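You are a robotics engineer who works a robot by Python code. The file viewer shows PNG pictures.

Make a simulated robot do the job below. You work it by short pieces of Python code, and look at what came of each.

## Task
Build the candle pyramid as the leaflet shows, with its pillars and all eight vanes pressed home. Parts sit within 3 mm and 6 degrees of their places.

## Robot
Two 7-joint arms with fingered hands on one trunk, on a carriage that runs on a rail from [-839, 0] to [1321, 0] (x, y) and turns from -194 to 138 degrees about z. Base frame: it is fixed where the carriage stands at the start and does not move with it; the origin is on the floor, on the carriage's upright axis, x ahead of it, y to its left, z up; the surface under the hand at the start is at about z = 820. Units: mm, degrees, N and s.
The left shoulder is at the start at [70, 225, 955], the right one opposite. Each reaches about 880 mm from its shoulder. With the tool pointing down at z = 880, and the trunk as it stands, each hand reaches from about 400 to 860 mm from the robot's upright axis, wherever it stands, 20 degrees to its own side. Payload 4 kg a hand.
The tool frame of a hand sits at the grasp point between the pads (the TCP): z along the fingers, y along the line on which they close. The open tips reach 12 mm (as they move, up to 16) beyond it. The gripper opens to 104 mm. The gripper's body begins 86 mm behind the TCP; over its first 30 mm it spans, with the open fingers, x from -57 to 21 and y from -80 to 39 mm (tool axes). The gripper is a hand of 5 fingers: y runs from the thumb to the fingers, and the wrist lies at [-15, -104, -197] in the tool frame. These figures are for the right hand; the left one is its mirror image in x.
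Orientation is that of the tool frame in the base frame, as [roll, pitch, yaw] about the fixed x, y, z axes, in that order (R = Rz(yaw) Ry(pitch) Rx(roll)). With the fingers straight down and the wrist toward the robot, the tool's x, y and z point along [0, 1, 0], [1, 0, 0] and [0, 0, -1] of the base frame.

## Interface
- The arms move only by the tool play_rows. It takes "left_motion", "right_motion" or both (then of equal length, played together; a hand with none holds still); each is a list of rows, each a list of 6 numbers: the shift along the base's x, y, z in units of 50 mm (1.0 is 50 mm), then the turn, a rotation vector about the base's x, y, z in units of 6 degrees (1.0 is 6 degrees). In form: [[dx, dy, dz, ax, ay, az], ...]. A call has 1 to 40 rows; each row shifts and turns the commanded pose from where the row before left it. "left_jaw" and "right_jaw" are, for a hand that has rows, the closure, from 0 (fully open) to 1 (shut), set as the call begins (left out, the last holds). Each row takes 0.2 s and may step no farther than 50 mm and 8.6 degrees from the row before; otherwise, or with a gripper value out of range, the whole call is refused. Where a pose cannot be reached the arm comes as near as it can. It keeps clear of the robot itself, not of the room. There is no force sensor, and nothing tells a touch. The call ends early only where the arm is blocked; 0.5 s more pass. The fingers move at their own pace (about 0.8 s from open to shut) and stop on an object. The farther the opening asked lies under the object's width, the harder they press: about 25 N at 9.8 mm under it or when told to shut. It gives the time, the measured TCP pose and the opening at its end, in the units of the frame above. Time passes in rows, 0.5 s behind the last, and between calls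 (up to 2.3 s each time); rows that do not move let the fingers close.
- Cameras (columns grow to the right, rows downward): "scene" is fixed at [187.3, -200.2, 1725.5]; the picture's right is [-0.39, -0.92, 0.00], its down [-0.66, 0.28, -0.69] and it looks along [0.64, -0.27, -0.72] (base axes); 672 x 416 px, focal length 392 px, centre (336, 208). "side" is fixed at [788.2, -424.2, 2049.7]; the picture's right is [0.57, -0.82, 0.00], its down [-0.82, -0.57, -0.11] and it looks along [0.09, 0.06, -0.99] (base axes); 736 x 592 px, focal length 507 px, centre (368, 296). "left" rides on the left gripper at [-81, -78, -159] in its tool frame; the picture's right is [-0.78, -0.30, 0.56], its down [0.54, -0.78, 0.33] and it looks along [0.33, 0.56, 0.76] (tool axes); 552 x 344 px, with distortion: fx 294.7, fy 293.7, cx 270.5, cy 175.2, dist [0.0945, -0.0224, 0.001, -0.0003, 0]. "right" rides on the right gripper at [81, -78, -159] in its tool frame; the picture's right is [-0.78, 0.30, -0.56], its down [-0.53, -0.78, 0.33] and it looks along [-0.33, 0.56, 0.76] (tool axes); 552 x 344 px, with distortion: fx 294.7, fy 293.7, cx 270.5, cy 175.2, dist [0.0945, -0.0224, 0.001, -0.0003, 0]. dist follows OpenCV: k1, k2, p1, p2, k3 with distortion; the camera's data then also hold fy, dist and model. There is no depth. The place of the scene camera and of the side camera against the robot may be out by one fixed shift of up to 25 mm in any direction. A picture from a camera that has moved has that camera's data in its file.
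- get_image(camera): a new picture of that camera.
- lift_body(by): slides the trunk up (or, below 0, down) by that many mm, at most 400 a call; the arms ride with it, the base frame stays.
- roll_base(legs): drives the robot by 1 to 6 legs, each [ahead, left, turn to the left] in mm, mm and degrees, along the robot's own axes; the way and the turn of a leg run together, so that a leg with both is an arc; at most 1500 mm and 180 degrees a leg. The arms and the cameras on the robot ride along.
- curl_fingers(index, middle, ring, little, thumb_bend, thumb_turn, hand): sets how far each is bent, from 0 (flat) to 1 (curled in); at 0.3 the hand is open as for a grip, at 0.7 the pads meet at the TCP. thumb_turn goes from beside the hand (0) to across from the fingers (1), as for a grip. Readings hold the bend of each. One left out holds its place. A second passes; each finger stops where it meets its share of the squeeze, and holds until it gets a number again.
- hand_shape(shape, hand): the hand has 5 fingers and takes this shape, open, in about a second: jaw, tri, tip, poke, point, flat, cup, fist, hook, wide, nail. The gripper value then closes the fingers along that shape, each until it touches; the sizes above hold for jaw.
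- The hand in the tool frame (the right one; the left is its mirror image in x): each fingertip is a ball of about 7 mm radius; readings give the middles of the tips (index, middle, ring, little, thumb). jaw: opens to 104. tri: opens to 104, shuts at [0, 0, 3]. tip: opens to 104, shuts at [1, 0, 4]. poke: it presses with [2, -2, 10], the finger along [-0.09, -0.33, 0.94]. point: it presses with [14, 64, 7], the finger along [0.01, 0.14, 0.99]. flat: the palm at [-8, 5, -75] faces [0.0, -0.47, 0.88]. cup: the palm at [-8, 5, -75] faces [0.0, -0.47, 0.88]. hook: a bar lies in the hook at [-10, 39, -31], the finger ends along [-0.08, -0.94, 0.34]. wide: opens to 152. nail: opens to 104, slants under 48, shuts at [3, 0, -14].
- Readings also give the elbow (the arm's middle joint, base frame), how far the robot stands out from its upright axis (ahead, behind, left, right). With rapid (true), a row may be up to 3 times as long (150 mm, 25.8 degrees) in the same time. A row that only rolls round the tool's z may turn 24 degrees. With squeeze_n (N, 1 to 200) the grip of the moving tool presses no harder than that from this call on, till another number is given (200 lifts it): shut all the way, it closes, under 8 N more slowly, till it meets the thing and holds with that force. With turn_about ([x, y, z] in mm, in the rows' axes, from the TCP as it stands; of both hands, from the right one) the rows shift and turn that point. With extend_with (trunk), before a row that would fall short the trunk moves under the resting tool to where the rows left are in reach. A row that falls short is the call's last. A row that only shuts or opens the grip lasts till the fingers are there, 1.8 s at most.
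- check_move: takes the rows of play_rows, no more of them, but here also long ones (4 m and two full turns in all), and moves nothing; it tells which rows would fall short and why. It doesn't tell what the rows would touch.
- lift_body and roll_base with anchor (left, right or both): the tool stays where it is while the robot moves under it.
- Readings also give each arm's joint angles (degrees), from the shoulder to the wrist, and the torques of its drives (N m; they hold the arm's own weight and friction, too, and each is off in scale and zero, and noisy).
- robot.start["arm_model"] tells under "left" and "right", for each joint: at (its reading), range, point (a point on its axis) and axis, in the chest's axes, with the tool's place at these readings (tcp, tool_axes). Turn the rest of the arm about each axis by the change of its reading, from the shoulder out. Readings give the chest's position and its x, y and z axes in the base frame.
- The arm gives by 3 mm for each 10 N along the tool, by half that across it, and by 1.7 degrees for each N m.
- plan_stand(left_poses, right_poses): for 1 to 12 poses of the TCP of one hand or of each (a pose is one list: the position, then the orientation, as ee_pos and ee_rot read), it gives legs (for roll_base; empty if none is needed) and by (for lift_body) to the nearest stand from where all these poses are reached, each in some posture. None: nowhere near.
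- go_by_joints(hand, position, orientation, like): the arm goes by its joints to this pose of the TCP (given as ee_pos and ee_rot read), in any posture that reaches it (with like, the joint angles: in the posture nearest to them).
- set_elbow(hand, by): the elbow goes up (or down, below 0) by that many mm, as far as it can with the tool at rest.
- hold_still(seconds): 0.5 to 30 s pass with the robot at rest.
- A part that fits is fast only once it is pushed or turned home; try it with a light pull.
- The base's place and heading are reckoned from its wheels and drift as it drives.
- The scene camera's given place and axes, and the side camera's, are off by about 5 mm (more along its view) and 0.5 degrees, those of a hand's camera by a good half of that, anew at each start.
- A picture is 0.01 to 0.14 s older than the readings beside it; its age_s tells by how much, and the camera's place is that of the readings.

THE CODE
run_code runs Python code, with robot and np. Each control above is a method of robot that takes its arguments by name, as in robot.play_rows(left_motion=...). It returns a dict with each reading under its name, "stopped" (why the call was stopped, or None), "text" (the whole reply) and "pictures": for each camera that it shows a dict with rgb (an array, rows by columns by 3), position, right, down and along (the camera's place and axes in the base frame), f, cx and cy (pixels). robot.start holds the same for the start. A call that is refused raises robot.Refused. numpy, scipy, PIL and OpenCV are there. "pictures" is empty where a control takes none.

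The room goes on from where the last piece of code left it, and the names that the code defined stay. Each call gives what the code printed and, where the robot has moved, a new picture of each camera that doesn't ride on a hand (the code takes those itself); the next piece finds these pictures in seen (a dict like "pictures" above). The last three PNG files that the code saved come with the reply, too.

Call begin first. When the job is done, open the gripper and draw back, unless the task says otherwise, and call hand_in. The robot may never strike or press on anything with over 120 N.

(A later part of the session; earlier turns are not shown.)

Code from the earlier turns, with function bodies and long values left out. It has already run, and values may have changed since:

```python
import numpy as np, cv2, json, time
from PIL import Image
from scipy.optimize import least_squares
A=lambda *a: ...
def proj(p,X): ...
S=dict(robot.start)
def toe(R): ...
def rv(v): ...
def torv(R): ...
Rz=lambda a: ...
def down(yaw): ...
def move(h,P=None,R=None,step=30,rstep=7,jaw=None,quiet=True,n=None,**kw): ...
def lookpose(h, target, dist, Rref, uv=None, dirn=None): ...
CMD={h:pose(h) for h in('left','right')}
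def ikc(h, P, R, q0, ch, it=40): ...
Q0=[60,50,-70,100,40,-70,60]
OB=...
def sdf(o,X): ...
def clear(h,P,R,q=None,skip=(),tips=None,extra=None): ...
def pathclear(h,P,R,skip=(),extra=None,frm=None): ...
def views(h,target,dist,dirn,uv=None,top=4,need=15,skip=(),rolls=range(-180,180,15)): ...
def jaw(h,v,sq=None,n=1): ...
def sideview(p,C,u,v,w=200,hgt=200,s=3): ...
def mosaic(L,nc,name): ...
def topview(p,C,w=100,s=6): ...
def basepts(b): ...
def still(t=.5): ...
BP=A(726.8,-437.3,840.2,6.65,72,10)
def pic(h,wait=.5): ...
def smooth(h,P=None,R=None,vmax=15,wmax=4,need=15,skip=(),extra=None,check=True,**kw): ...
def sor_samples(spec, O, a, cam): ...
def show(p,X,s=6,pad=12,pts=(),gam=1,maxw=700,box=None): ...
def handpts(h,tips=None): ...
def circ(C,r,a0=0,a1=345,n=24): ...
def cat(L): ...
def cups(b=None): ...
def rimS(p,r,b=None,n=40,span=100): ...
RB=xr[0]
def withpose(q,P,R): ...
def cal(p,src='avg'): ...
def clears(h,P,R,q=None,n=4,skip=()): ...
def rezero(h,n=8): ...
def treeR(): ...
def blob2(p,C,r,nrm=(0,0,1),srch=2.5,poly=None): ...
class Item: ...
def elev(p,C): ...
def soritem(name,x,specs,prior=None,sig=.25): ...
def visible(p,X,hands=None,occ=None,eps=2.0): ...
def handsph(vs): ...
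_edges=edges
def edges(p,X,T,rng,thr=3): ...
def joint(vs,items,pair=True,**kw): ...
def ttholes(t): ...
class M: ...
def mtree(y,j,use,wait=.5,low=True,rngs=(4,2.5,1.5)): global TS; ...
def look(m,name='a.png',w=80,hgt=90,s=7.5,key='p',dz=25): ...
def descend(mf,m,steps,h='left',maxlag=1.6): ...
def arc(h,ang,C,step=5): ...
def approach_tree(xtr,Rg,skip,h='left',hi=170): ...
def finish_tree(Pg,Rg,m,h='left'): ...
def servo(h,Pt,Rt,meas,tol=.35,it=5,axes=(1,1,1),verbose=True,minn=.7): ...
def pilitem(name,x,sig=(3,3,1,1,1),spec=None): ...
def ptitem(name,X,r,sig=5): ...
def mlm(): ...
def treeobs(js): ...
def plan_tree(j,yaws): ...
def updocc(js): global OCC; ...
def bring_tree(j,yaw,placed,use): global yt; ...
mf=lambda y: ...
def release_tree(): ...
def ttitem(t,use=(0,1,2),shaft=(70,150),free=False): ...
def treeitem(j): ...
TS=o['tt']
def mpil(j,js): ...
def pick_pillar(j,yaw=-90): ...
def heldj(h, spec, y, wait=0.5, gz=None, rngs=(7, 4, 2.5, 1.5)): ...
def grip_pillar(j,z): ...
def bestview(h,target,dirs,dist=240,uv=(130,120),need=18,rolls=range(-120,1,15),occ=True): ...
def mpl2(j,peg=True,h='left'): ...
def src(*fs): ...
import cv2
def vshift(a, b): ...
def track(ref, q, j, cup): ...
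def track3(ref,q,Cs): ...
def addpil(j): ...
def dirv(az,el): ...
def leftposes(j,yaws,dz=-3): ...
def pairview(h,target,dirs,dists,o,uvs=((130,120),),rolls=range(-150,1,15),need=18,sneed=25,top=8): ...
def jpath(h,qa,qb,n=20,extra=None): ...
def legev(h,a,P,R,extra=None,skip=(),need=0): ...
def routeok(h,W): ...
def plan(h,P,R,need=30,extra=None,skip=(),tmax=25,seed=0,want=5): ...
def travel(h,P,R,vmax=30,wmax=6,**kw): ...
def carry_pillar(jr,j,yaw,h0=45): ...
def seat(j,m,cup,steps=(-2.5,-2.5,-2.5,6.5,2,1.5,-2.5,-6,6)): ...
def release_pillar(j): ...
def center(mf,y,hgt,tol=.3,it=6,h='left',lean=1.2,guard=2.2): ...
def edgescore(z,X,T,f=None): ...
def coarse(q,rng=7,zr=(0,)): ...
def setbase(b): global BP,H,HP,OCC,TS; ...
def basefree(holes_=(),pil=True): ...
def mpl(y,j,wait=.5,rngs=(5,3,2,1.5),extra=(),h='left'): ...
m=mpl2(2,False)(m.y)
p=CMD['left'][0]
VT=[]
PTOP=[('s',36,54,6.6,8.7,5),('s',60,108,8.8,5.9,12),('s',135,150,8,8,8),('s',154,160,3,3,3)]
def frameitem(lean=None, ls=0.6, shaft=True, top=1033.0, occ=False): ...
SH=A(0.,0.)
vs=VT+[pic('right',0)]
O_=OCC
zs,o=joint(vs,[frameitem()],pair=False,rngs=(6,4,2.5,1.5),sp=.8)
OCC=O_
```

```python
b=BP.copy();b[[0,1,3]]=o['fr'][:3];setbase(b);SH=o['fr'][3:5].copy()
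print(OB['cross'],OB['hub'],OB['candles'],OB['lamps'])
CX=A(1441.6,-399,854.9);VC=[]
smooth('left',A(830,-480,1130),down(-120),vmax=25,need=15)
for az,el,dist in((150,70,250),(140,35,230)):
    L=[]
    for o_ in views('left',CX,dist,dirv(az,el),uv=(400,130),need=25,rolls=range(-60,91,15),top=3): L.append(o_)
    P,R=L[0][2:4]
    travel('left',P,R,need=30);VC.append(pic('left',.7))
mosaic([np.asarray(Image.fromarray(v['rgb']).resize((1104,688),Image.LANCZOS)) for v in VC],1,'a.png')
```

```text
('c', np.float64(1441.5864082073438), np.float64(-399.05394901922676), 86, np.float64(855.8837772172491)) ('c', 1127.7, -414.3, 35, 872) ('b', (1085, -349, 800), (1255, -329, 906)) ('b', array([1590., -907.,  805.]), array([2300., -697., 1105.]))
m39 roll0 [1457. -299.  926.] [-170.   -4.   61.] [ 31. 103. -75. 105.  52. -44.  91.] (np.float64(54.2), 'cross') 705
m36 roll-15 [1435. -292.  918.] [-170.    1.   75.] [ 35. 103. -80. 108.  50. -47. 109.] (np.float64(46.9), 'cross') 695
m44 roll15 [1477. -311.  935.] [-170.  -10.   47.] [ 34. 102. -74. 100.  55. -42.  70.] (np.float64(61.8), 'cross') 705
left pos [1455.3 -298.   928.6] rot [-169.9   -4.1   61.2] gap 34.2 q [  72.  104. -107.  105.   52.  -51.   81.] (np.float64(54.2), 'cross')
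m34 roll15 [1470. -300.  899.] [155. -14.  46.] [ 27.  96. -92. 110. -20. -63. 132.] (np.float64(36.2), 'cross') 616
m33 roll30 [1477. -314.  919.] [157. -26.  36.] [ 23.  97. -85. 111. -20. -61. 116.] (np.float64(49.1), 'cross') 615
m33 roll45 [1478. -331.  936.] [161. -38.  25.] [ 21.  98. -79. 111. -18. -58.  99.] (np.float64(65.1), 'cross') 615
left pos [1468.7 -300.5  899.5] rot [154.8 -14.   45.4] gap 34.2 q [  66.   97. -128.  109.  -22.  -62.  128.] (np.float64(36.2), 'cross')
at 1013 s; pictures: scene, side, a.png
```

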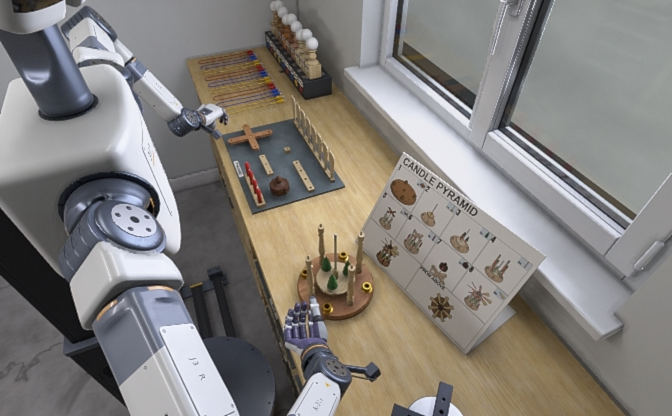

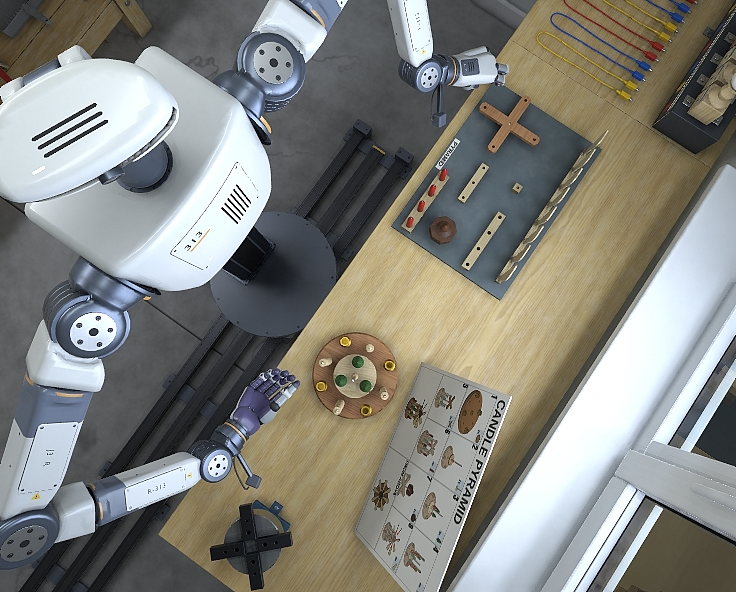

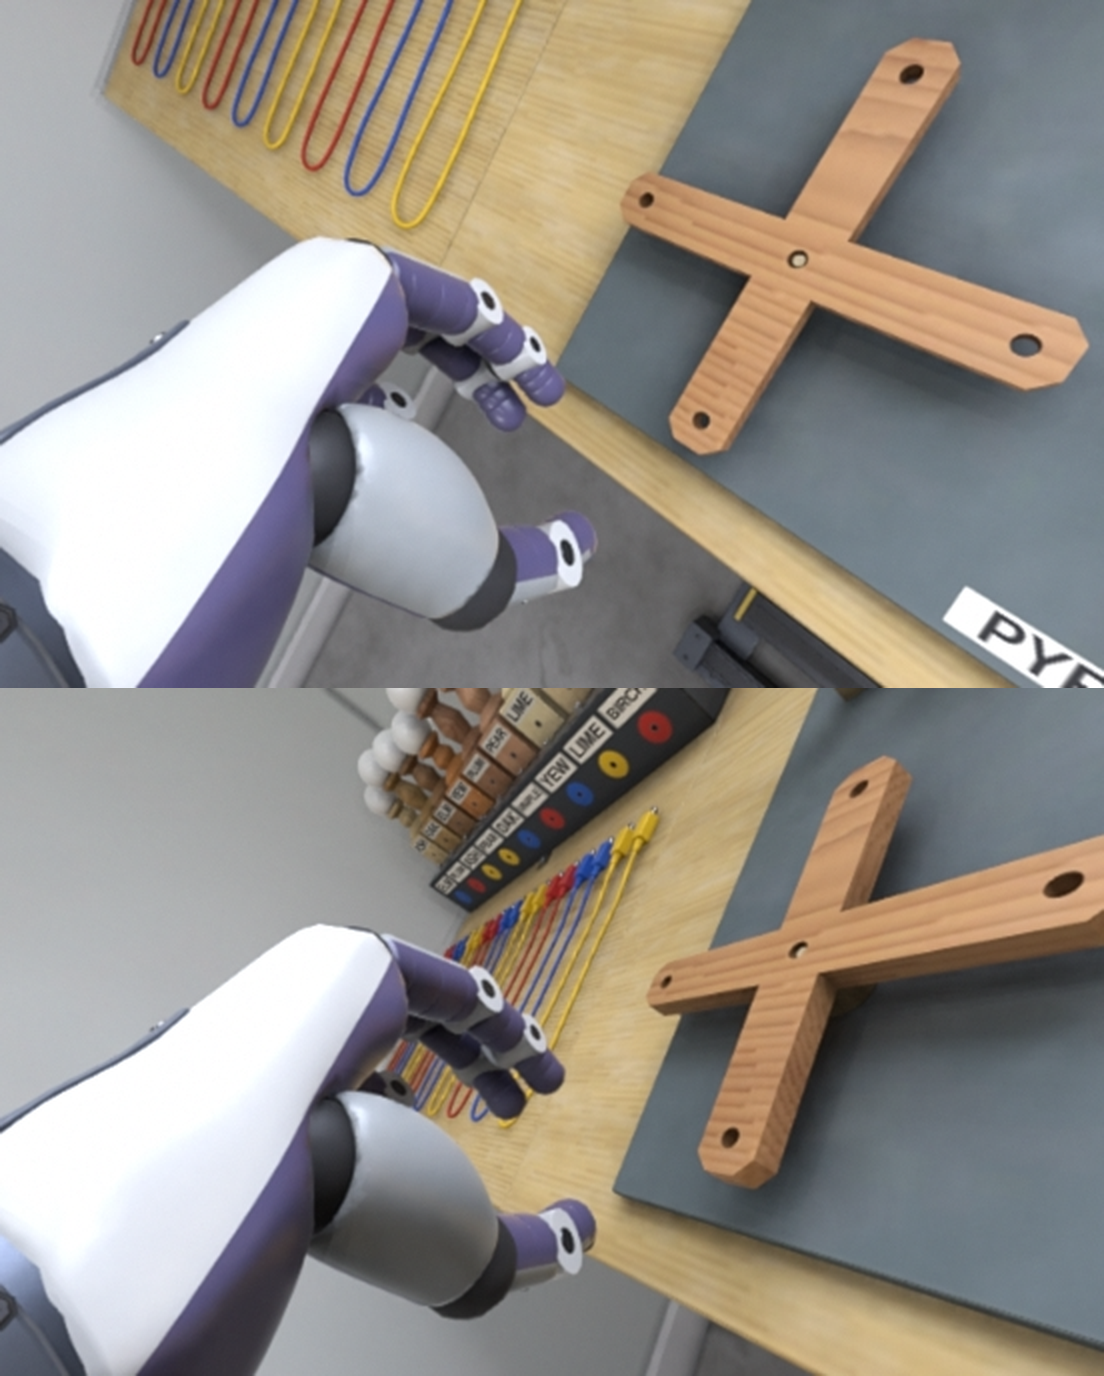

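```python
def seg(a,b,n):
    a=A(a);b=A(b);t=np.linspace(0,1,n)[:,None];return a+(b-a)*t,np.repeat(((b-a)/np.linalg.norm(b-a))[None],n,0)
CG=dict(w=12.,t=12.,L=85.,c=6.,rh=3.6,rc=4.,R=72.)
def xpose(x): return A(x[:3]),rv(A(x[3],x[4],0))@Rz(x[5])
def crossgroups(C,Q,cam,g=CG,holes_=True,arms=range(4),r0=None):
    w,t,L,c=g['w'],g['t'],g['L'],g['c'];G=[];cl=Q.T@(cam-C);r0={} if r0 is None else r0
    for k in arms:
        K=Rz(90*k);ck=K.T@cl;loc=[];a0=r0.get(k,w+3)
        for s in(1,-1):
            vis=s*ck[1]>w;top=ck[2]>0;bot=ck[2]<-t
            if top or vis: loc.append(seg((a0,s*w,0),(L-c-2,s*w,0),10))
            if bot or (vis and s*ck[1]-w>.12*abs(ck[2])): loc.append(seg((max(a0,w+(14 if not bot else 3)),s*w,-t),(L-c-2,s*w,-t),10))
        vis=ck[0]>L
        if ck[2]>0 or vis: loc.append(seg((L,-(w-c)+1.5,0),(L,w-c-1.5,0),4))
        if holes_ and ck[2]>30: loc.append(circ((g['R'],0,0),g['rh'],0,330,12))
        if holes_ and ck[2]<-30-t: loc.append(circ((g['R'],0,-t),g['rh'],0,330,12))
        G+=[(X@(Q@K).T+C,T@(Q@K).T) for X,T in loc]
    if holes_ and cl[2]>30: X,T=circ((0,0,0),g['rc'],0,330,12);G.append((X@Q.T+C,T@Q.T))
    return G
keys=['w','t','L','rh','rc','R']
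def G_(x,p):
    g=dict(CG);g.update(zip(keys,x[6:]));return crossgroups(*xpose(x),p['position'],g) if True else None
x0=np.r_[CX,0,0,0,[CG[k] for k in keys]]
class FixedGroups:
    pass
I=Item('c',x0,G_,None,lambda x:(x-x0)/np.r_[5,5,3,1,1,5,2,3,3,1,1,.3],sig=.3,gate=.4)
zs,o=joint(VC,[I],pair=False,rngs=(7,5,3,2,1.5),sp=.7)
print(o['c'],o['sd'],o['inl'],o['D'])
mosaic([show(zs[k],o['X'][k]['c'],pad=10,maxw=900) for k in range(2)],2,'a.png')
```

```text
[1441.57 -398.94  855.3    -0.      0.1     0.     12.12    9.93   84.04    3.45    3.42   71.97] {'c': array([1.4 , 2.84, 0.91, 0.07, 0.08, 0.06, 0.05, 0.08, 0.33, 0.03, 0.07, 0.28])} {'l.c': 0.94} [[ 0.6   0.81  0.29  0.   -0.03  0.02]
 [-1.28 -0.87 -0.33 -0.    0.03 -0.02]]
at 1013 s; pictures: a.png
```

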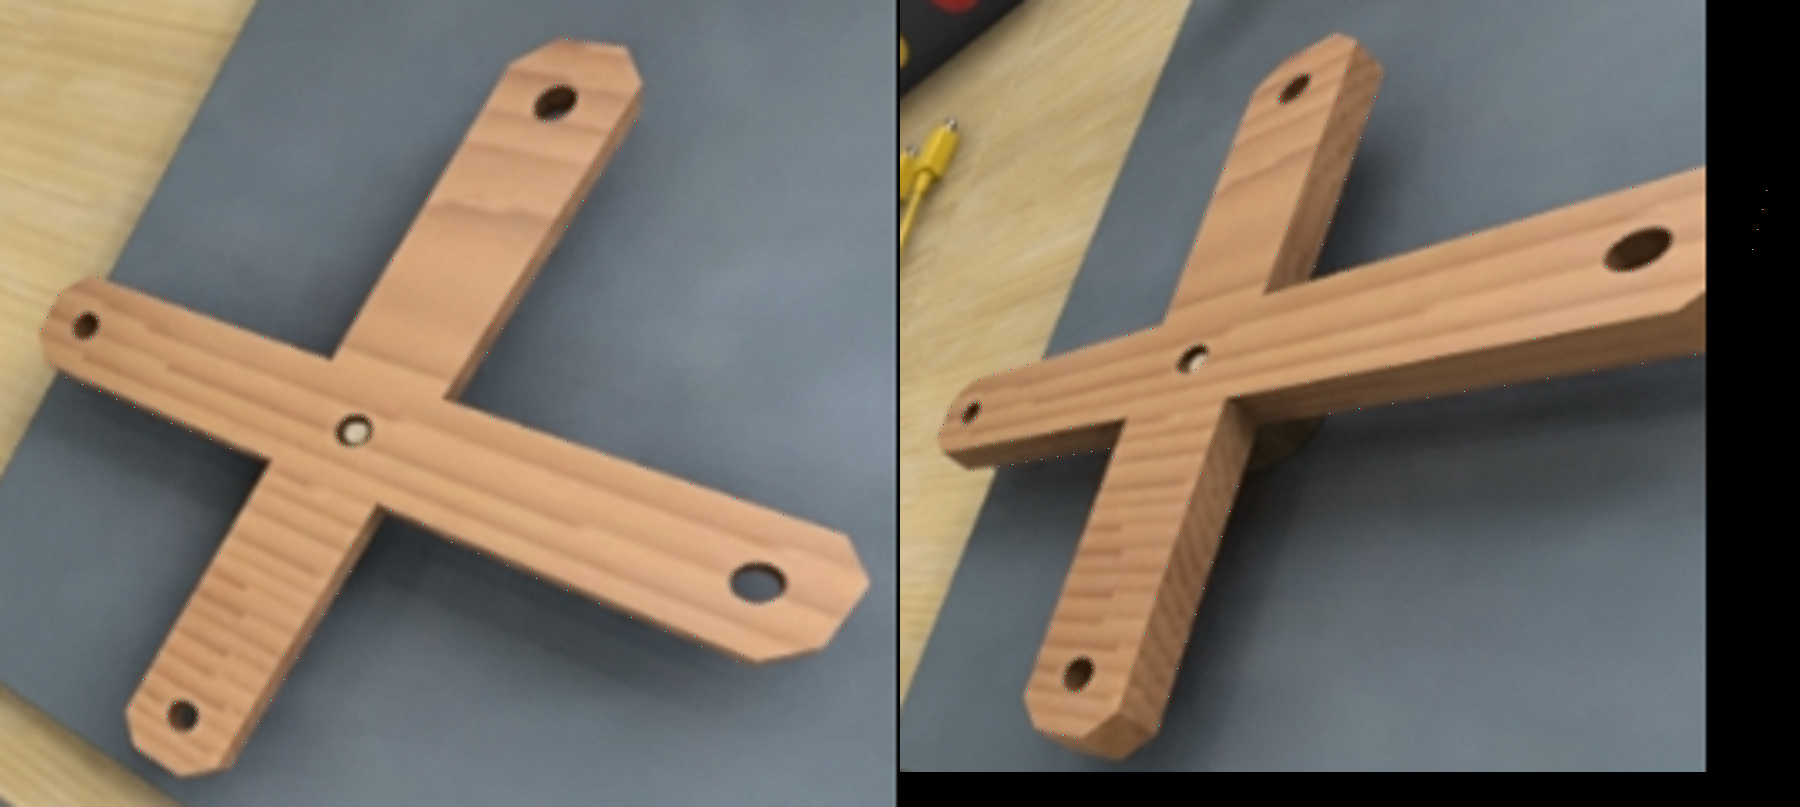

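```python
CG.update(w=12.05,t=10.,L=84.,rh=3.45,rc=3.45,c=9.)
CXS=o['c'][:6].copy()
print(A(S['left_fingertips']))
for yaw in(0,-90):
    R=down(yaw);P=CXS[:3]+A(0,0,-5)-R@A(-31,-.5,3.7);q,mg=ikc('left',P,R,Q0,None);print(yaw,P,q.round(),mg,clears('left',P,R,q,4))
for yaw in(-83,-173):
    R=down(yaw);P=A(BP[0],BP[1],997.2)-R@A(-31,-.5,3.7);q,mg=ikc('left',P,R,Q0,None);print(yaw,P,q.round(),mg,clears('left',P,R,q,6))
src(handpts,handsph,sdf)
```

```text
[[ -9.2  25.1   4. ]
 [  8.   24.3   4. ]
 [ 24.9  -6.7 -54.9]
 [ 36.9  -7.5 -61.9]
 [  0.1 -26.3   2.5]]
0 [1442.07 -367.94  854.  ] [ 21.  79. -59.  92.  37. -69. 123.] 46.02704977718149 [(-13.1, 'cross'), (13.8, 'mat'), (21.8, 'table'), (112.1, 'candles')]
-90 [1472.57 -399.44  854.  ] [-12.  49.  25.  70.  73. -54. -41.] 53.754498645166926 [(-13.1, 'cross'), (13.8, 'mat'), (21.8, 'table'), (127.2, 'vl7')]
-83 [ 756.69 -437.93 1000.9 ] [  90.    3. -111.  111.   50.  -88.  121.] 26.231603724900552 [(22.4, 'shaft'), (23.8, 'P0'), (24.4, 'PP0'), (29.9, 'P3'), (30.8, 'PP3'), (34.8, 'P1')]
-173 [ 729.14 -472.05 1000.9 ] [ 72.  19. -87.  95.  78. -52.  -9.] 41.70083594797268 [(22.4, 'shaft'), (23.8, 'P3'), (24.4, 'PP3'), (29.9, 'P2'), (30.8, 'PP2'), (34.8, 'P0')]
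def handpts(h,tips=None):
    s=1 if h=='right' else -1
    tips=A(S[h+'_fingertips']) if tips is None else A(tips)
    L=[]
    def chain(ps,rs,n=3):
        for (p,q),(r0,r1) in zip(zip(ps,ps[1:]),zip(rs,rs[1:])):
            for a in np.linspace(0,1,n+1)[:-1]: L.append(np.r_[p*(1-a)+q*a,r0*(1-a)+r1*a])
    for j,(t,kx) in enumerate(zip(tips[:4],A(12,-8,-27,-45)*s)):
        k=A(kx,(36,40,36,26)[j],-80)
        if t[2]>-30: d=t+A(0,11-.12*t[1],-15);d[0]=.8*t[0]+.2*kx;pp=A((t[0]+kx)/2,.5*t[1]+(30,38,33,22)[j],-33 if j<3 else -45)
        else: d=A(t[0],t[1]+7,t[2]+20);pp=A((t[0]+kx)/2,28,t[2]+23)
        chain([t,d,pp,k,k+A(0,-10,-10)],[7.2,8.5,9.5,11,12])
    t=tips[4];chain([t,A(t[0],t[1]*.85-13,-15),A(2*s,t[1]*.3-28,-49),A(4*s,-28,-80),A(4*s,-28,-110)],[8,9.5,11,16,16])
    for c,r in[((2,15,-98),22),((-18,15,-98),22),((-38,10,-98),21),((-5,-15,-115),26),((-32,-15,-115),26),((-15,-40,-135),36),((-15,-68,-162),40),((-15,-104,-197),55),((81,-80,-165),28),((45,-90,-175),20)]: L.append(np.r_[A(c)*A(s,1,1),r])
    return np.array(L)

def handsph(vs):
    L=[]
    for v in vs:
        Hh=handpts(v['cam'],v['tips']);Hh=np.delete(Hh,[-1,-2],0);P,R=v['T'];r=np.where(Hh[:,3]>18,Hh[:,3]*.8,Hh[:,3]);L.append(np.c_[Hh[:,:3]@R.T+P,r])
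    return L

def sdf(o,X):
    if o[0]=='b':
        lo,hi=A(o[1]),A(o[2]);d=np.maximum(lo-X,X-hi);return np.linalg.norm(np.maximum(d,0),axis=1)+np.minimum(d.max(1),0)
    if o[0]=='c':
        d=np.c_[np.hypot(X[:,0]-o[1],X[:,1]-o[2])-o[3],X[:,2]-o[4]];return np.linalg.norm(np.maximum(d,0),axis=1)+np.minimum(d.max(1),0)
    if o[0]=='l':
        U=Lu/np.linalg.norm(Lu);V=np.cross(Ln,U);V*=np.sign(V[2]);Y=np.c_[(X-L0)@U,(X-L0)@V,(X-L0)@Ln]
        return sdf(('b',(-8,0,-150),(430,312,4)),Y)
at 1013 s; pictures: none, as the robot has not moved
```

```python
def boxvis(p,X,boxes,eps=1.5):
    o=p['position'];D=o-X;L=np.linalg.norm(D,axis=1);D=D/L[:,None];vis=np.ones(len(X),bool)
    for C,Q,hs in boxes:
        x=(X-C)@Q;d=D@Q;d=np.where(np.abs(d)<1e-9,1e-9,d);a=(-hs-x)/d;b=(hs-x)/d
        lo=np.maximum(np.minimum(a,b).max(1),0);hi=np.minimum(np.maximum(a,b).min(1),L);vis&=~((hi>lo)&(hi>eps))
    return vis
class It2:
    # local(x,z)->groups frozen for one round; world(x,z,G)->groups in the base frame
    def __init__(s,name,x,groups=None,local=None,pose=None,prior=None,mask=None,blobs=None,sig=.3,gate=.4):
        s.name=name;s.x=A(x).astype(float);s._g=groups;s.local=local;s.pose=pose;s.prior=prior or(lambda x:[]);s.mask=mask;s.blobs=blobs or(lambda x:[]);s.sig=sig;s.gate=gate;s.cache={}
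    def prep(s,x,z,k):
        if s.local: s.cache[k]=s.local(x,z)
    def groups(s,x,z,k):
        if not s.local: return s._g(x,z)
        C,Q=s.pose(x);return [(X@Q.T+C,T@Q.T) for X,T in s.cache[k]]
def wrap(I,mask=None): return I if isinstance(I,It2) else It2(I.name,I.x,I.groups,prior=I.prior,blobs=I.blobs,sig=I.sig,gate=I.gate,mask=mask)
def joint2(vs,items,pair=True,rngs=(4,2.5,1.5),sp=1.2,sr=.1,xprior=None,thr=3):
    items=[wrap(I) for I in items];nv=len(vs);idx=np.cumsum([6*nv]+[len(i.x) for i in items]);T0=[cal(v)['T'] for v in vs];HS=handsph(vs)
    x=np.concatenate([np.r_[v['T'][0]-t[0],torv(v['T'][1]@t[1].T)] for v,t in zip(vs,T0)]+[i.x for i in items]);sp=np.broadcast_to(A(sp).reshape(-1,1),(nv,1));sr=np.broadcast_to(A(sr).reshape(-1,1),(nv,1))
    for v in vs:
        if 'f32' not in v: v['f32']=cv2.GaussianBlur(np.asarray(v['rgb']).astype(np.float32),(0,0),.5)
        if 'g' not in v: v['g']=np.asarray(v['rgb']).astype(np.float32).mean(2)
    mk=lambda x:[withpose(v,t[0]+x[6*k:6*k+3],rv(x[6*k+3:6*k+6])@t[1]) for k,(v,t) in enumerate(zip(vs,T0))]
    st=lambda x:{I.name:x[idx[m]:idx[m+1]] for m,I in enumerate(items)}
    for rng in rngs:
        zs=mk(x);E={};Bl={};s_=st(x)
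        for k,z in enumerate(zs):
            hs=np.vstack(HS) if pair else HS[k]
            for m,I in enumerate(items):
                xi=s_[I.name];I.prep(xi,z,k);G=I.groups(xi,z,k)
                if G:
                    X,T=cat(G);uv,nn,w=_edges(z,X,T,rng,thr);pu=proj(z,X)
                    vis=visible(z,X,hs,occ=getattr(I,'occ',None))&(pu[:,0]>3)&(pu[:,0]<548)&(pu[:,1]>3)&(pu[:,1]<340)&((X-z['position'])@A(z['along'])>20)
                    if I.mask: vis&=I.mask(z,X,s_)
                    w=w*vis;r=np.abs(((pu-uv)*nn).sum(1));o=0
                    for g in G:
                        n=len(g[0]);good=(w[o:o+n]>0)&(r[o:o+n]<max(.8,rng*.6));nvz=vis[o:o+n].sum()
                        if good.sum()<max(2,I.gate*nvz*(1 if n<30 else .5)):w[o:o+n]=0
                        o+=n
                    E[k,m]=(uv,nn,w,vis)
                L=[]
                for j,b in enumerate(I.blobs(xi)):
                    if not visible(z,A(b[0])[None],hs,occ=getattr(I,'occ',None))[0]: continue
                    o=blob2(z,*b[:3],srch=min(rng,3),poly=b[3] if len(b)>3 else None)
                    if o and o['dark']>.35 and o['q']<.13 and o['amp']>14 and np.linalg.norm(o['d'])<rng+1:L.append((j,o['uv'],.1+2*o['q']))
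                Bl[k,m]=L
        def f(x,det=False):
            zs=mk(x);D=x[:6*nv].reshape(-1,6);r=[(D[:,:3]/sp).ravel(),(D[:,3:]/sr).ravel()];inl={};s_=st(x);pr=[]
            if xprior: pr.append(np.ravel(xprior(s_,zs)))
            for m,I in enumerate(items):
                xi=s_[I.name];pr.append(np.ravel(I.prior(xi)));bl=I.blobs(xi)
                for k,z in enumerate(zs):
                    if (k,m) in E:
                        uv,nn,w,vis=E[k,m]
                        if w.any():
                            X=cat(I.groups(xi,z,k))[0];e=np.nan_to_num(((proj(z,X)-uv)*nn).sum(1));r.append(e*w/I.sig)
                            if det:inl[z['cam'][0]+str(k)+I.name]='%d/%d'%(((np.abs(e)<.5)&(w>0)).sum(),vis.sum())
                    if Bl[k,m]:
                        e=proj(z,A([bl[j][0] for j,_,_ in Bl[k,m]]))-A([u for _,u,_ in Bl[k,m]]);r.append((e/A([s for _,_,s in Bl[k,m]])[:,None]).ravel())
                        if det:inl[z['cam'][0]+str(k)+I.name+'.b']=([j for j,_,_ in Bl[k,m]],round(float(np.abs(e).max()),2))
            if det: return inl
            c=max(1.2,rng/1.2);d=np.concatenate(r[2:]) if len(r)>2 else np.zeros(0)
            return np.concatenate(r[:2]+pr+[np.sign(d)*c*np.sqrt(np.log1p((d/c)**2))])   # robust data, Gaussian priors
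        s=least_squares(f,x,max_nfev=12,x_scale='jac');x=s.x
    zs=mk(x)
    try: sd=np.sqrt(np.diag(np.linalg.inv(s.jac.T@s.jac)))
    except Exception: sd=x*np.nan
    out=st(x);out['sd']=st(sd);out['inl']=f(x,True);out['D']=x[:6*nv].reshape(-1,6)
    out['X']=[{I.name:cat(I.groups(out[I.name],z,k))[0][E[k,m][3]] for m,I in enumerate(items) if (k,m) in E} for k,z in enumerate(zs)]
    return zs,out
def xstate(C,Q):
    yaw=np.degrees(np.arctan2(Q[1,0],Q[0,0]));w=torv(Q@Rz(-yaw));yaw+=w[2];w=torv(Q@Rz(-yaw));return np.r_[C,w[:2],yaw]
def crossitem(x,sig=(5,5,3,2,2,4)):
    x=A(x)
    def loc(v,z):
        C,Q=xpose(v);return crossgroups(np.zeros(3),np.eye(3),Q.T@(z['position']-C))
    I=It2('c',x,local=loc,pose=xpose,prior=lambda v:(v-x)/A(sig),mask=lambda z,X,s:boxvis(z,X,crossboxes(s['c'],-.4),2.5));return I
def crossboxes(x,m=1.):
    C,Q=xpose(x);c=C+Q@A(0,0,-5);return [(c,Q,A(82+m,12+m,5+m)),(c,Q,A(12+m,82+m,5+m))]
Rg=down(0);XG=A(-31,-.5,3.7)
Pg=CXS[:3]+A(0,0,-5)-Rg@XG
jaw('left',.55,sq=7)
travel('left',Pg+A(0,0,45),Rg,need=20)
def mcross(x,sig=(.01,)*6,sp=1.5,rngs=(6,3,2,1.5)):
    (z,),o=joint2([pic('left')],[crossitem(x,sig)],pair=False,sp=sp,sr=.2,rngs=rngs);z['o']=o;z['n']=1;print(o['inl'],o['D'][0]);return z
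z=mcross(CXS);print(A(S['left_fingertips']))
Image.fromarray(show(z,z['o']['X'][0]['c'],pad=30,maxw=1000)).save('a.png')
```

```text
left pos [1442.2 -367.5  901.1] rot [-179.9    0.    89.7] gap 45.7 q [  75.   86. -113.   99.   43.  -69.  124.] (np.float64(31.3), 'cross')
{'l0c': '157/169'} [-0.17  0.17 -0.73 -0.14 -0.02 -0.05]
[[ -8.8  32.    4.3]
 [  9.2  30.6   4. ]
 [ 24.9  -6.7 -54.9]
 [ 36.9  -7.5 -61.9]
 [  0.1 -30.8   3.8]]
at 1018 s; pictures: scene, side, a.png
```

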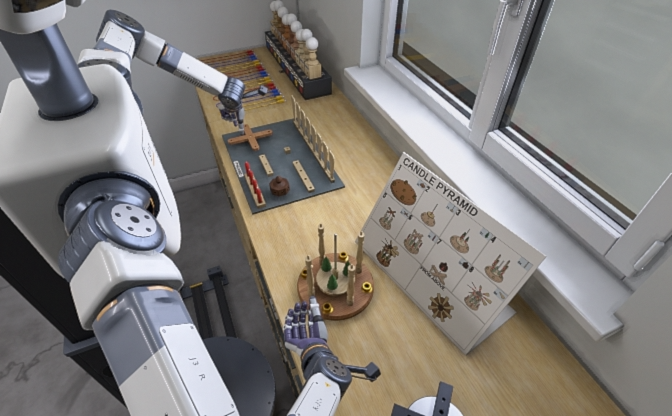

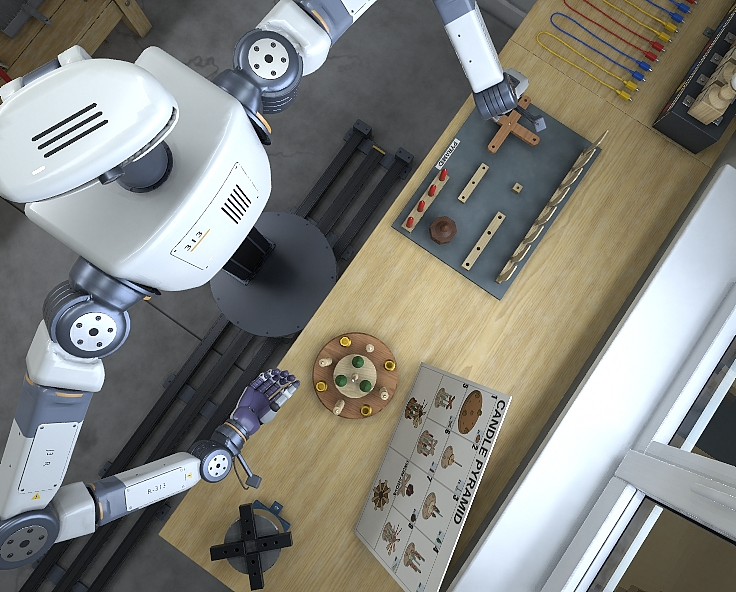

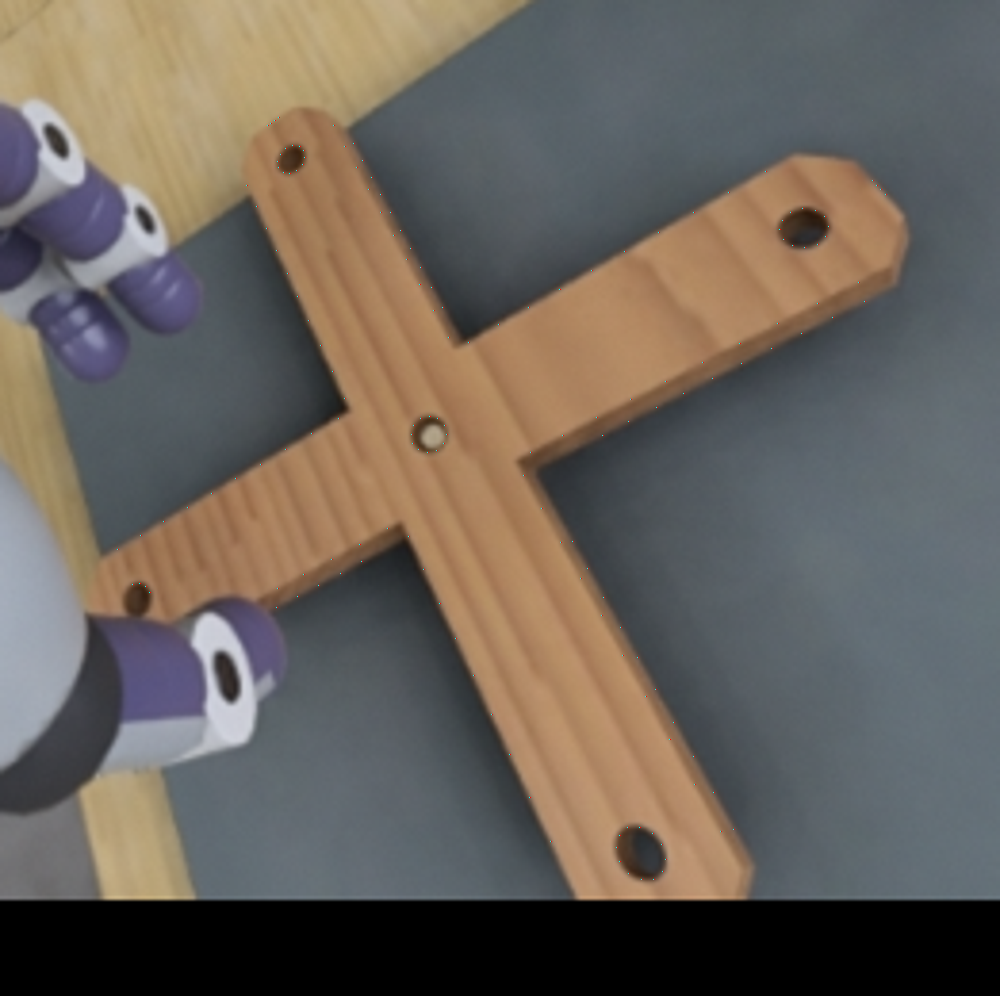

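```python
mm=lambda:mcross(CXS)
rezero('left',3)
smooth('left',Pg+A(0,0,20),check=False,vmax=10)
z=servo('left',Pg+A(0,0,20),Rg,mm,tol=.7,it=3)
smooth('left',CMD['left'][0]+A(0,0,-20),check=False,vmax=6)
z=servo('left',Pg,Rg,mm,tol=.5,it=4)
Image.fromarray(show(z,z['o']['X'][0]['c'],pad=30,maxw=1000)).save('a.png')
```

```text
rezero [0.43 0.41 2.32]
{'l0c': '156/162'} [ 0.14 -0.06  0.45 -0.06 -0.03 -0.03]
servo 0 [-0.7  -0.36  0.12] [0.07 0.01 0.35] 1
{'l0c': '159/166'} [ 0.92  0.63  0.03 -0.1  -0.06 -0.03]
servo 1 [0.6  0.12 0.24] [0.13 0.08 0.38] 1
{'l0c': '156/160'} [-0.63  0.73 -0.1  -0.06 -0.   -0.04]
servo 0 [ 0.76  0.47 -0.27] [0.08 0.02 0.35] 1
{'l0c': '156/160'} [ 0.47  0.38  0.53 -0.03 -0.04  0.01]
servo 1 [-0.54 -0.1  -0.31] [0.07 0.03 0.35] 1
{'l0c': '156/160'} [-0.78 -0.42 -0.88 -0.05 -0.02 -0.06]
servo 2 [ 0.78  0.38 -0.2 ] [0.1  0.03 0.37] 1
{'l0c': '156/160'} [-0.81 -0.4  -0.84 -0.03 -0.01 -0.06]
servo 3 [ 0.71  0.36 -0.25] [0.09 0.03 0.36] 1
at 1025 s; pictures: scene, side, a.png
```

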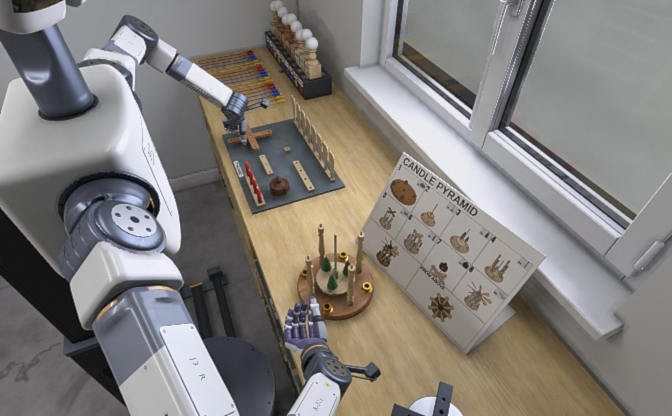

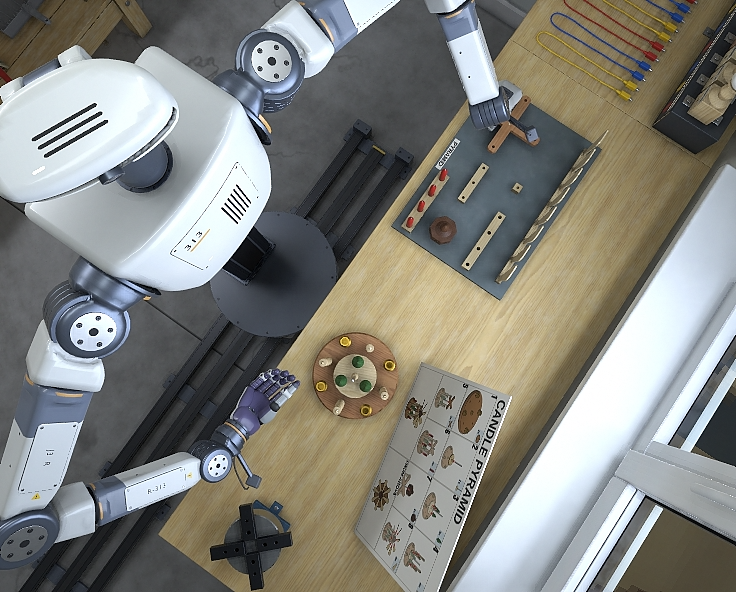

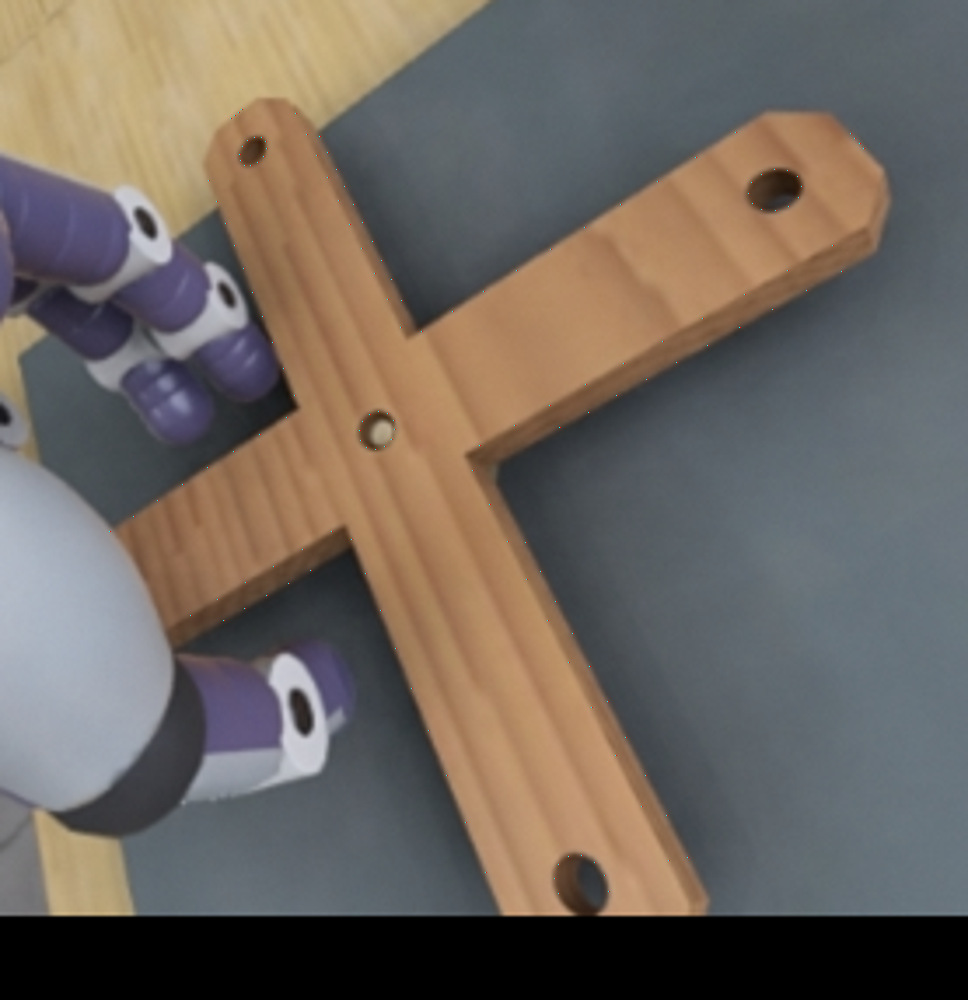

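```python
def rtool(x,T): C,Q=xpose(x);return T[1].T@(C-T[0]),T[1].T@Q
def rworld(y,T): return xstate(T[0]+T[1]@y[0],T[1]@y[1])
def heldx(y,wait=.7):
    q=pic('left',wait);x0=rworld(y,q['T'])
    (z,),o=joint2([q],[crossitem(x0,(4,4,4,4,4,4))],pair=False,sp=.001,sr=.0001,rngs=(7,4,2,1.5));y=rtool(o['c'],z['T'])
    print(round(S['time'],1),y[0],torv(y[1]@YC0.T),o['inl'],'gap',S['left_finger_gap'],q['tips'][[0,1,4]].ravel());z['o']=o;return y,z
yc=rtool(CXS,z['T']);YC0=Rg.T.copy()
jaw('left',.7,sq=7);jaw('left',1,sq=7);still(.5);yc,z=heldx(yc)
jaw('left',1,sq=12);yc,z=heldx(yc,1)
smooth('left',CMD['left'][0]+A(0,0,4),check=False,vmax=2);yc,z=heldx(yc,1)
smooth('left',CMD['left'][0]+A(0,0,16),check=False,vmax=4)
for k in range(3): yc,z=heldx(yc,1)
Image.fromarray(show(z,z['o']['X'][0]['c'],pad=30,maxw=1000)).save('a.png')
```

```text
1028.5 [-30.76  -0.45  -1.03] [ 0.17  0.44 -1.83] {'l0c': '147/152'} gap 19.1 [ -9.   16.4   4.5   7.8  15.9   4.5   0.2 -19.3   3.5]
1030.0 [-30.51  -0.23  -1.05] [ 0.39  0.24 -2.38] {'l0c': '144/150'} gap 17.7 [ -8.7  15.4   4.3   9.4  15.3   3.6   0.2 -19.3   3.5]
1032.2 [-30.45  -0.83  -0.17] [ 0.52  1.59 -1.23] {'l0c': '145/149'} gap 17.4 [ -8.7  15.4   4.3   9.4  15.3   3.6   1.1 -18.5   3. ]
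1034.8 [-30.45  -0.85  -0.18] [ 0.52  1.68 -1.24] {'l0c': '142/149'} gap 17.4 [ -8.7  15.4   4.3   9.4  15.3   3.6   1.1 -18.5   3. ]
1035.8 [-30.44  -0.84  -0.16] [ 0.51  1.66 -1.23] {'l0c': '142/149'} gap 17.4 [ -8.7  15.4   4.3   9.4  15.3   3.6   1.1 -18.5   3. ]
1036.8 [-30.44  -0.84  -0.17] [ 0.51  1.67 -1.24] {'l0c': '140/149'} gap 17.4 [ -8.7  15.4   4.3   9.4  15.3   3.6   1.1 -18.5   3. ]
at 1037 s; pictures: scene, side, a.png
```

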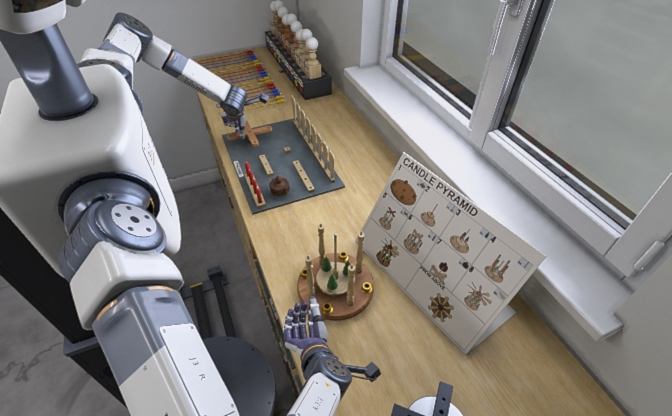

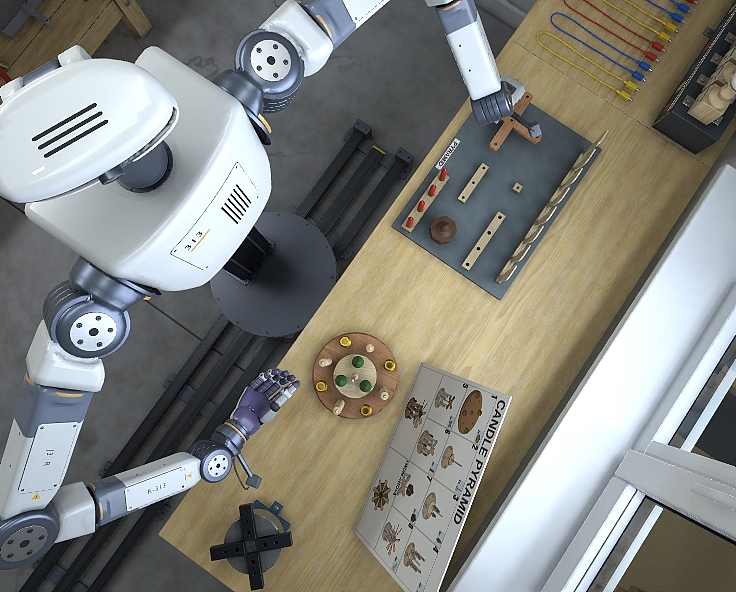

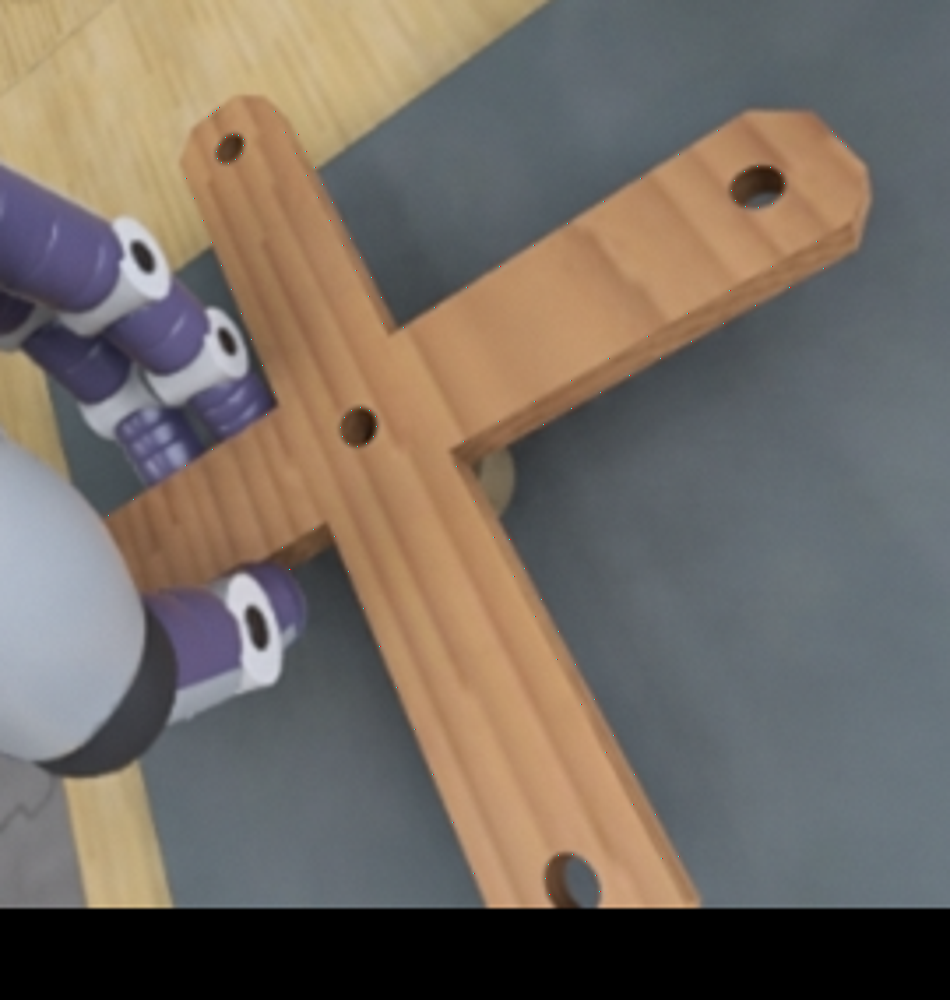

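```python
def handforx(y,C,Q): R=Q@y[1].T;return A(C)-R@y[0],R
QX=Rz(BP[3]-90)
P,R=handforx(yc,A(BP[0],BP[1],1002.2),QX);qL,mg=ikc('left',P,R,Q0,None);print(P,toe(R),qL.round(),mg,clears('left',P,R,qL,3))
OB.pop('cross');OB['xstand']=('c',1441.6,-399,18,856)
OB['sweep']=('c',BP[0],BP[1],88,1060)
L=pairview('right',A(BP[0],BP[1],1008),[(a,e) for a in(142,160,205,222) for e in(-6,4)],(250,),(P,R,qL),rolls=range(-180,10,15),top=16,uvs=((130,130),))
OB.pop('sweep')
```

```text
[ 756.22 -438.99 1001.15] [179.47   1.66   5.78] [  90.    4. -111.  112.   48.  -87.  122.] 27.31174271684427 [(15.9, 'shaft'), (19.5, 'P0'), (25.6, 'PP0')]
52 (160, 4, 250, (130, 130)) m19 roll-165 [ 683. -327. 1050.] [  -3.   79.  -48.  125.   -8.   31. -116.] (np.float64(18.7), 'sweep') 74
53 (160, -6, 250, (130, 130)) m27 roll-165 [ 677. -326. 1037.] [  -7.   72.  -46.  117.   -4.   43. -124.] (np.float64(21.3), 'sweep') 83
53 (160, 4, 250, (130, 130)) m22 roll-180 [ 683. -321. 1025.] [  -6.   76.  -46.  122.  -11.   30. -130.] (np.float64(22.7), 'sweep') 85
55 (160, -6, 250, (130, 130)) m31 roll-180 [ 682. -320. 1012.] [  -9.   67.  -44.  113.   -8.   41. -138.] (np.float64(22.9), 'sweep') 88
56 (205, 4, 250, (130, 130)) m27 roll-180 [ 611. -386. 1025.] [  62.   59.  -98.   79.  -23.   88. -121.] (np.float64(22.7), 'sweep') 109
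58 (205, 4, 250, (130, 130)) m25 roll-165 [ 615. -391. 1050.] [  66.   60. -101.   82.  -21.   90. -104.] (np.float64(18.7), 'sweep') 87
66 (205, -6, 250, (130, 130)) m17 roll-165 [ 610. -394. 1037.] [  62.   55. -103.   73.  -13.   98. -111.] (np.float64(21.3), 'sweep') 103
74 (142, -6, 250, (130, 130)) m17 roll-165 [ 715. -316. 1037.] [ -30.   57.  -29.  127.   -2.   23. -137.] (np.float64(21.3), 'sweep') 70
79 (142, -6, 250, (130, 130)) m21 roll-180 [ 721. -313. 1012.] [ -34.   47.  -23.  123.  -25.   24. -134.] (np.float64(22.9), 'sweep') 75
71 (205, 4, 250, (130, 130)) m18 roll-105 [ 652. -459. 1112.] [  74.   53. -100.   77.   -8.   97.  -36.] (np.float64(27.0), 'sweep') 46
88 (205, 4, 250, (130, 130)) m17 roll-90 [ 663. -483. 1112.] [ 72.  50. -96.  72.  -6.  98. -19.] (np.float64(36.1), 'sweep') 54
64 (205, 4, 250, (130, 130)) m19 roll-120 [ 641. -437. 1104.] [  74.   57. -102.   81.  -11.   96.  -53.] (np.float64(18.1), 'sweep') 39
104 (142, 4, 250, (130, 130)) m32 roll-15 [ 602. -469. 1029.] [ 18.  77. -62. 112.  48.  38.  -3.] (np.float64(19.3), 'sweep') 84
104 (205, 4, 250, (130, 130)) m16 roll-75 [ 673. -506. 1106.] [ 72.  45. -95.  66.  -4.  99.  -3.] (np.float64(34.2), 'sweep') 59
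106 (142, -6, 250, (130, 130)) m41 roll-15 [ 600. -468. 1013.] [ 12.  70. -58. 103.  43.  51.  -1.] (np.float64(22.2), 'sweep') 105
76 (142, 4, 250, (130, 130)) m12 roll-180 [ 723. -314. 1025.] [ -31.   59.  -28.  132.  -22.    8. -130.] (np.float64(22.7), 'sweep') 73
at 1037 s; pictures: none, as the robot has not moved
```

```python
c=L[3];travel('right',c[4],c[5],need=30)
XEX=np.array([np.r_[yc[0]+yc[1]@(Rz(90*k)@A(r,0,-5)),13] for k in range(4) for r in(0,25,50,73)])
p=CMD['left'][0];smooth('left',A(p[0],p[1],1000),vmax=14,check=False)
P,R=handforx(yc,A(BP[0],BP[1],1033+10+25),QX)
smooth('left',A(1330,-400,1130),down(-30),vmax=22,wmax=3,extra=XEX,need=20)
smooth('left',A(P[0],P[1],1130),R,vmax=22,wmax=3,extra=XEX,need=15)
print(pathclear('left',P,R,extra=XEX))
smooth('left',P,R,vmax=10,extra=XEX,need=12)
yc,z=heldx(yc)
q=pic('right',0)
mosaic([np.asarray(Image.fromarray(v['rgb']).resize((1104,688),Image.LANCZOS)) for v in(z,q)],1,'a.png')
```

```text
right pos [ 682.3 -319.1 1011.9] rot [ -54.9    3.5 -103.3] gap 9.4 q [  22.   73.  -82.  114.   13.   42. -156.] (np.float64(32.9), 'P1')
((np.float64(16.0), 'shaft'), np.float64(113.3))
1057.9 [-30.7   -0.89   0.45] [ 0.72  2.3  -0.93] {'l0c': '137/149'} gap 17.5 [ -9.5  15.3   4.2   9.4  15.3   3.6  -0.2 -19.5   3.6]
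at 1058 s; pictures: scene, side, a.png
```

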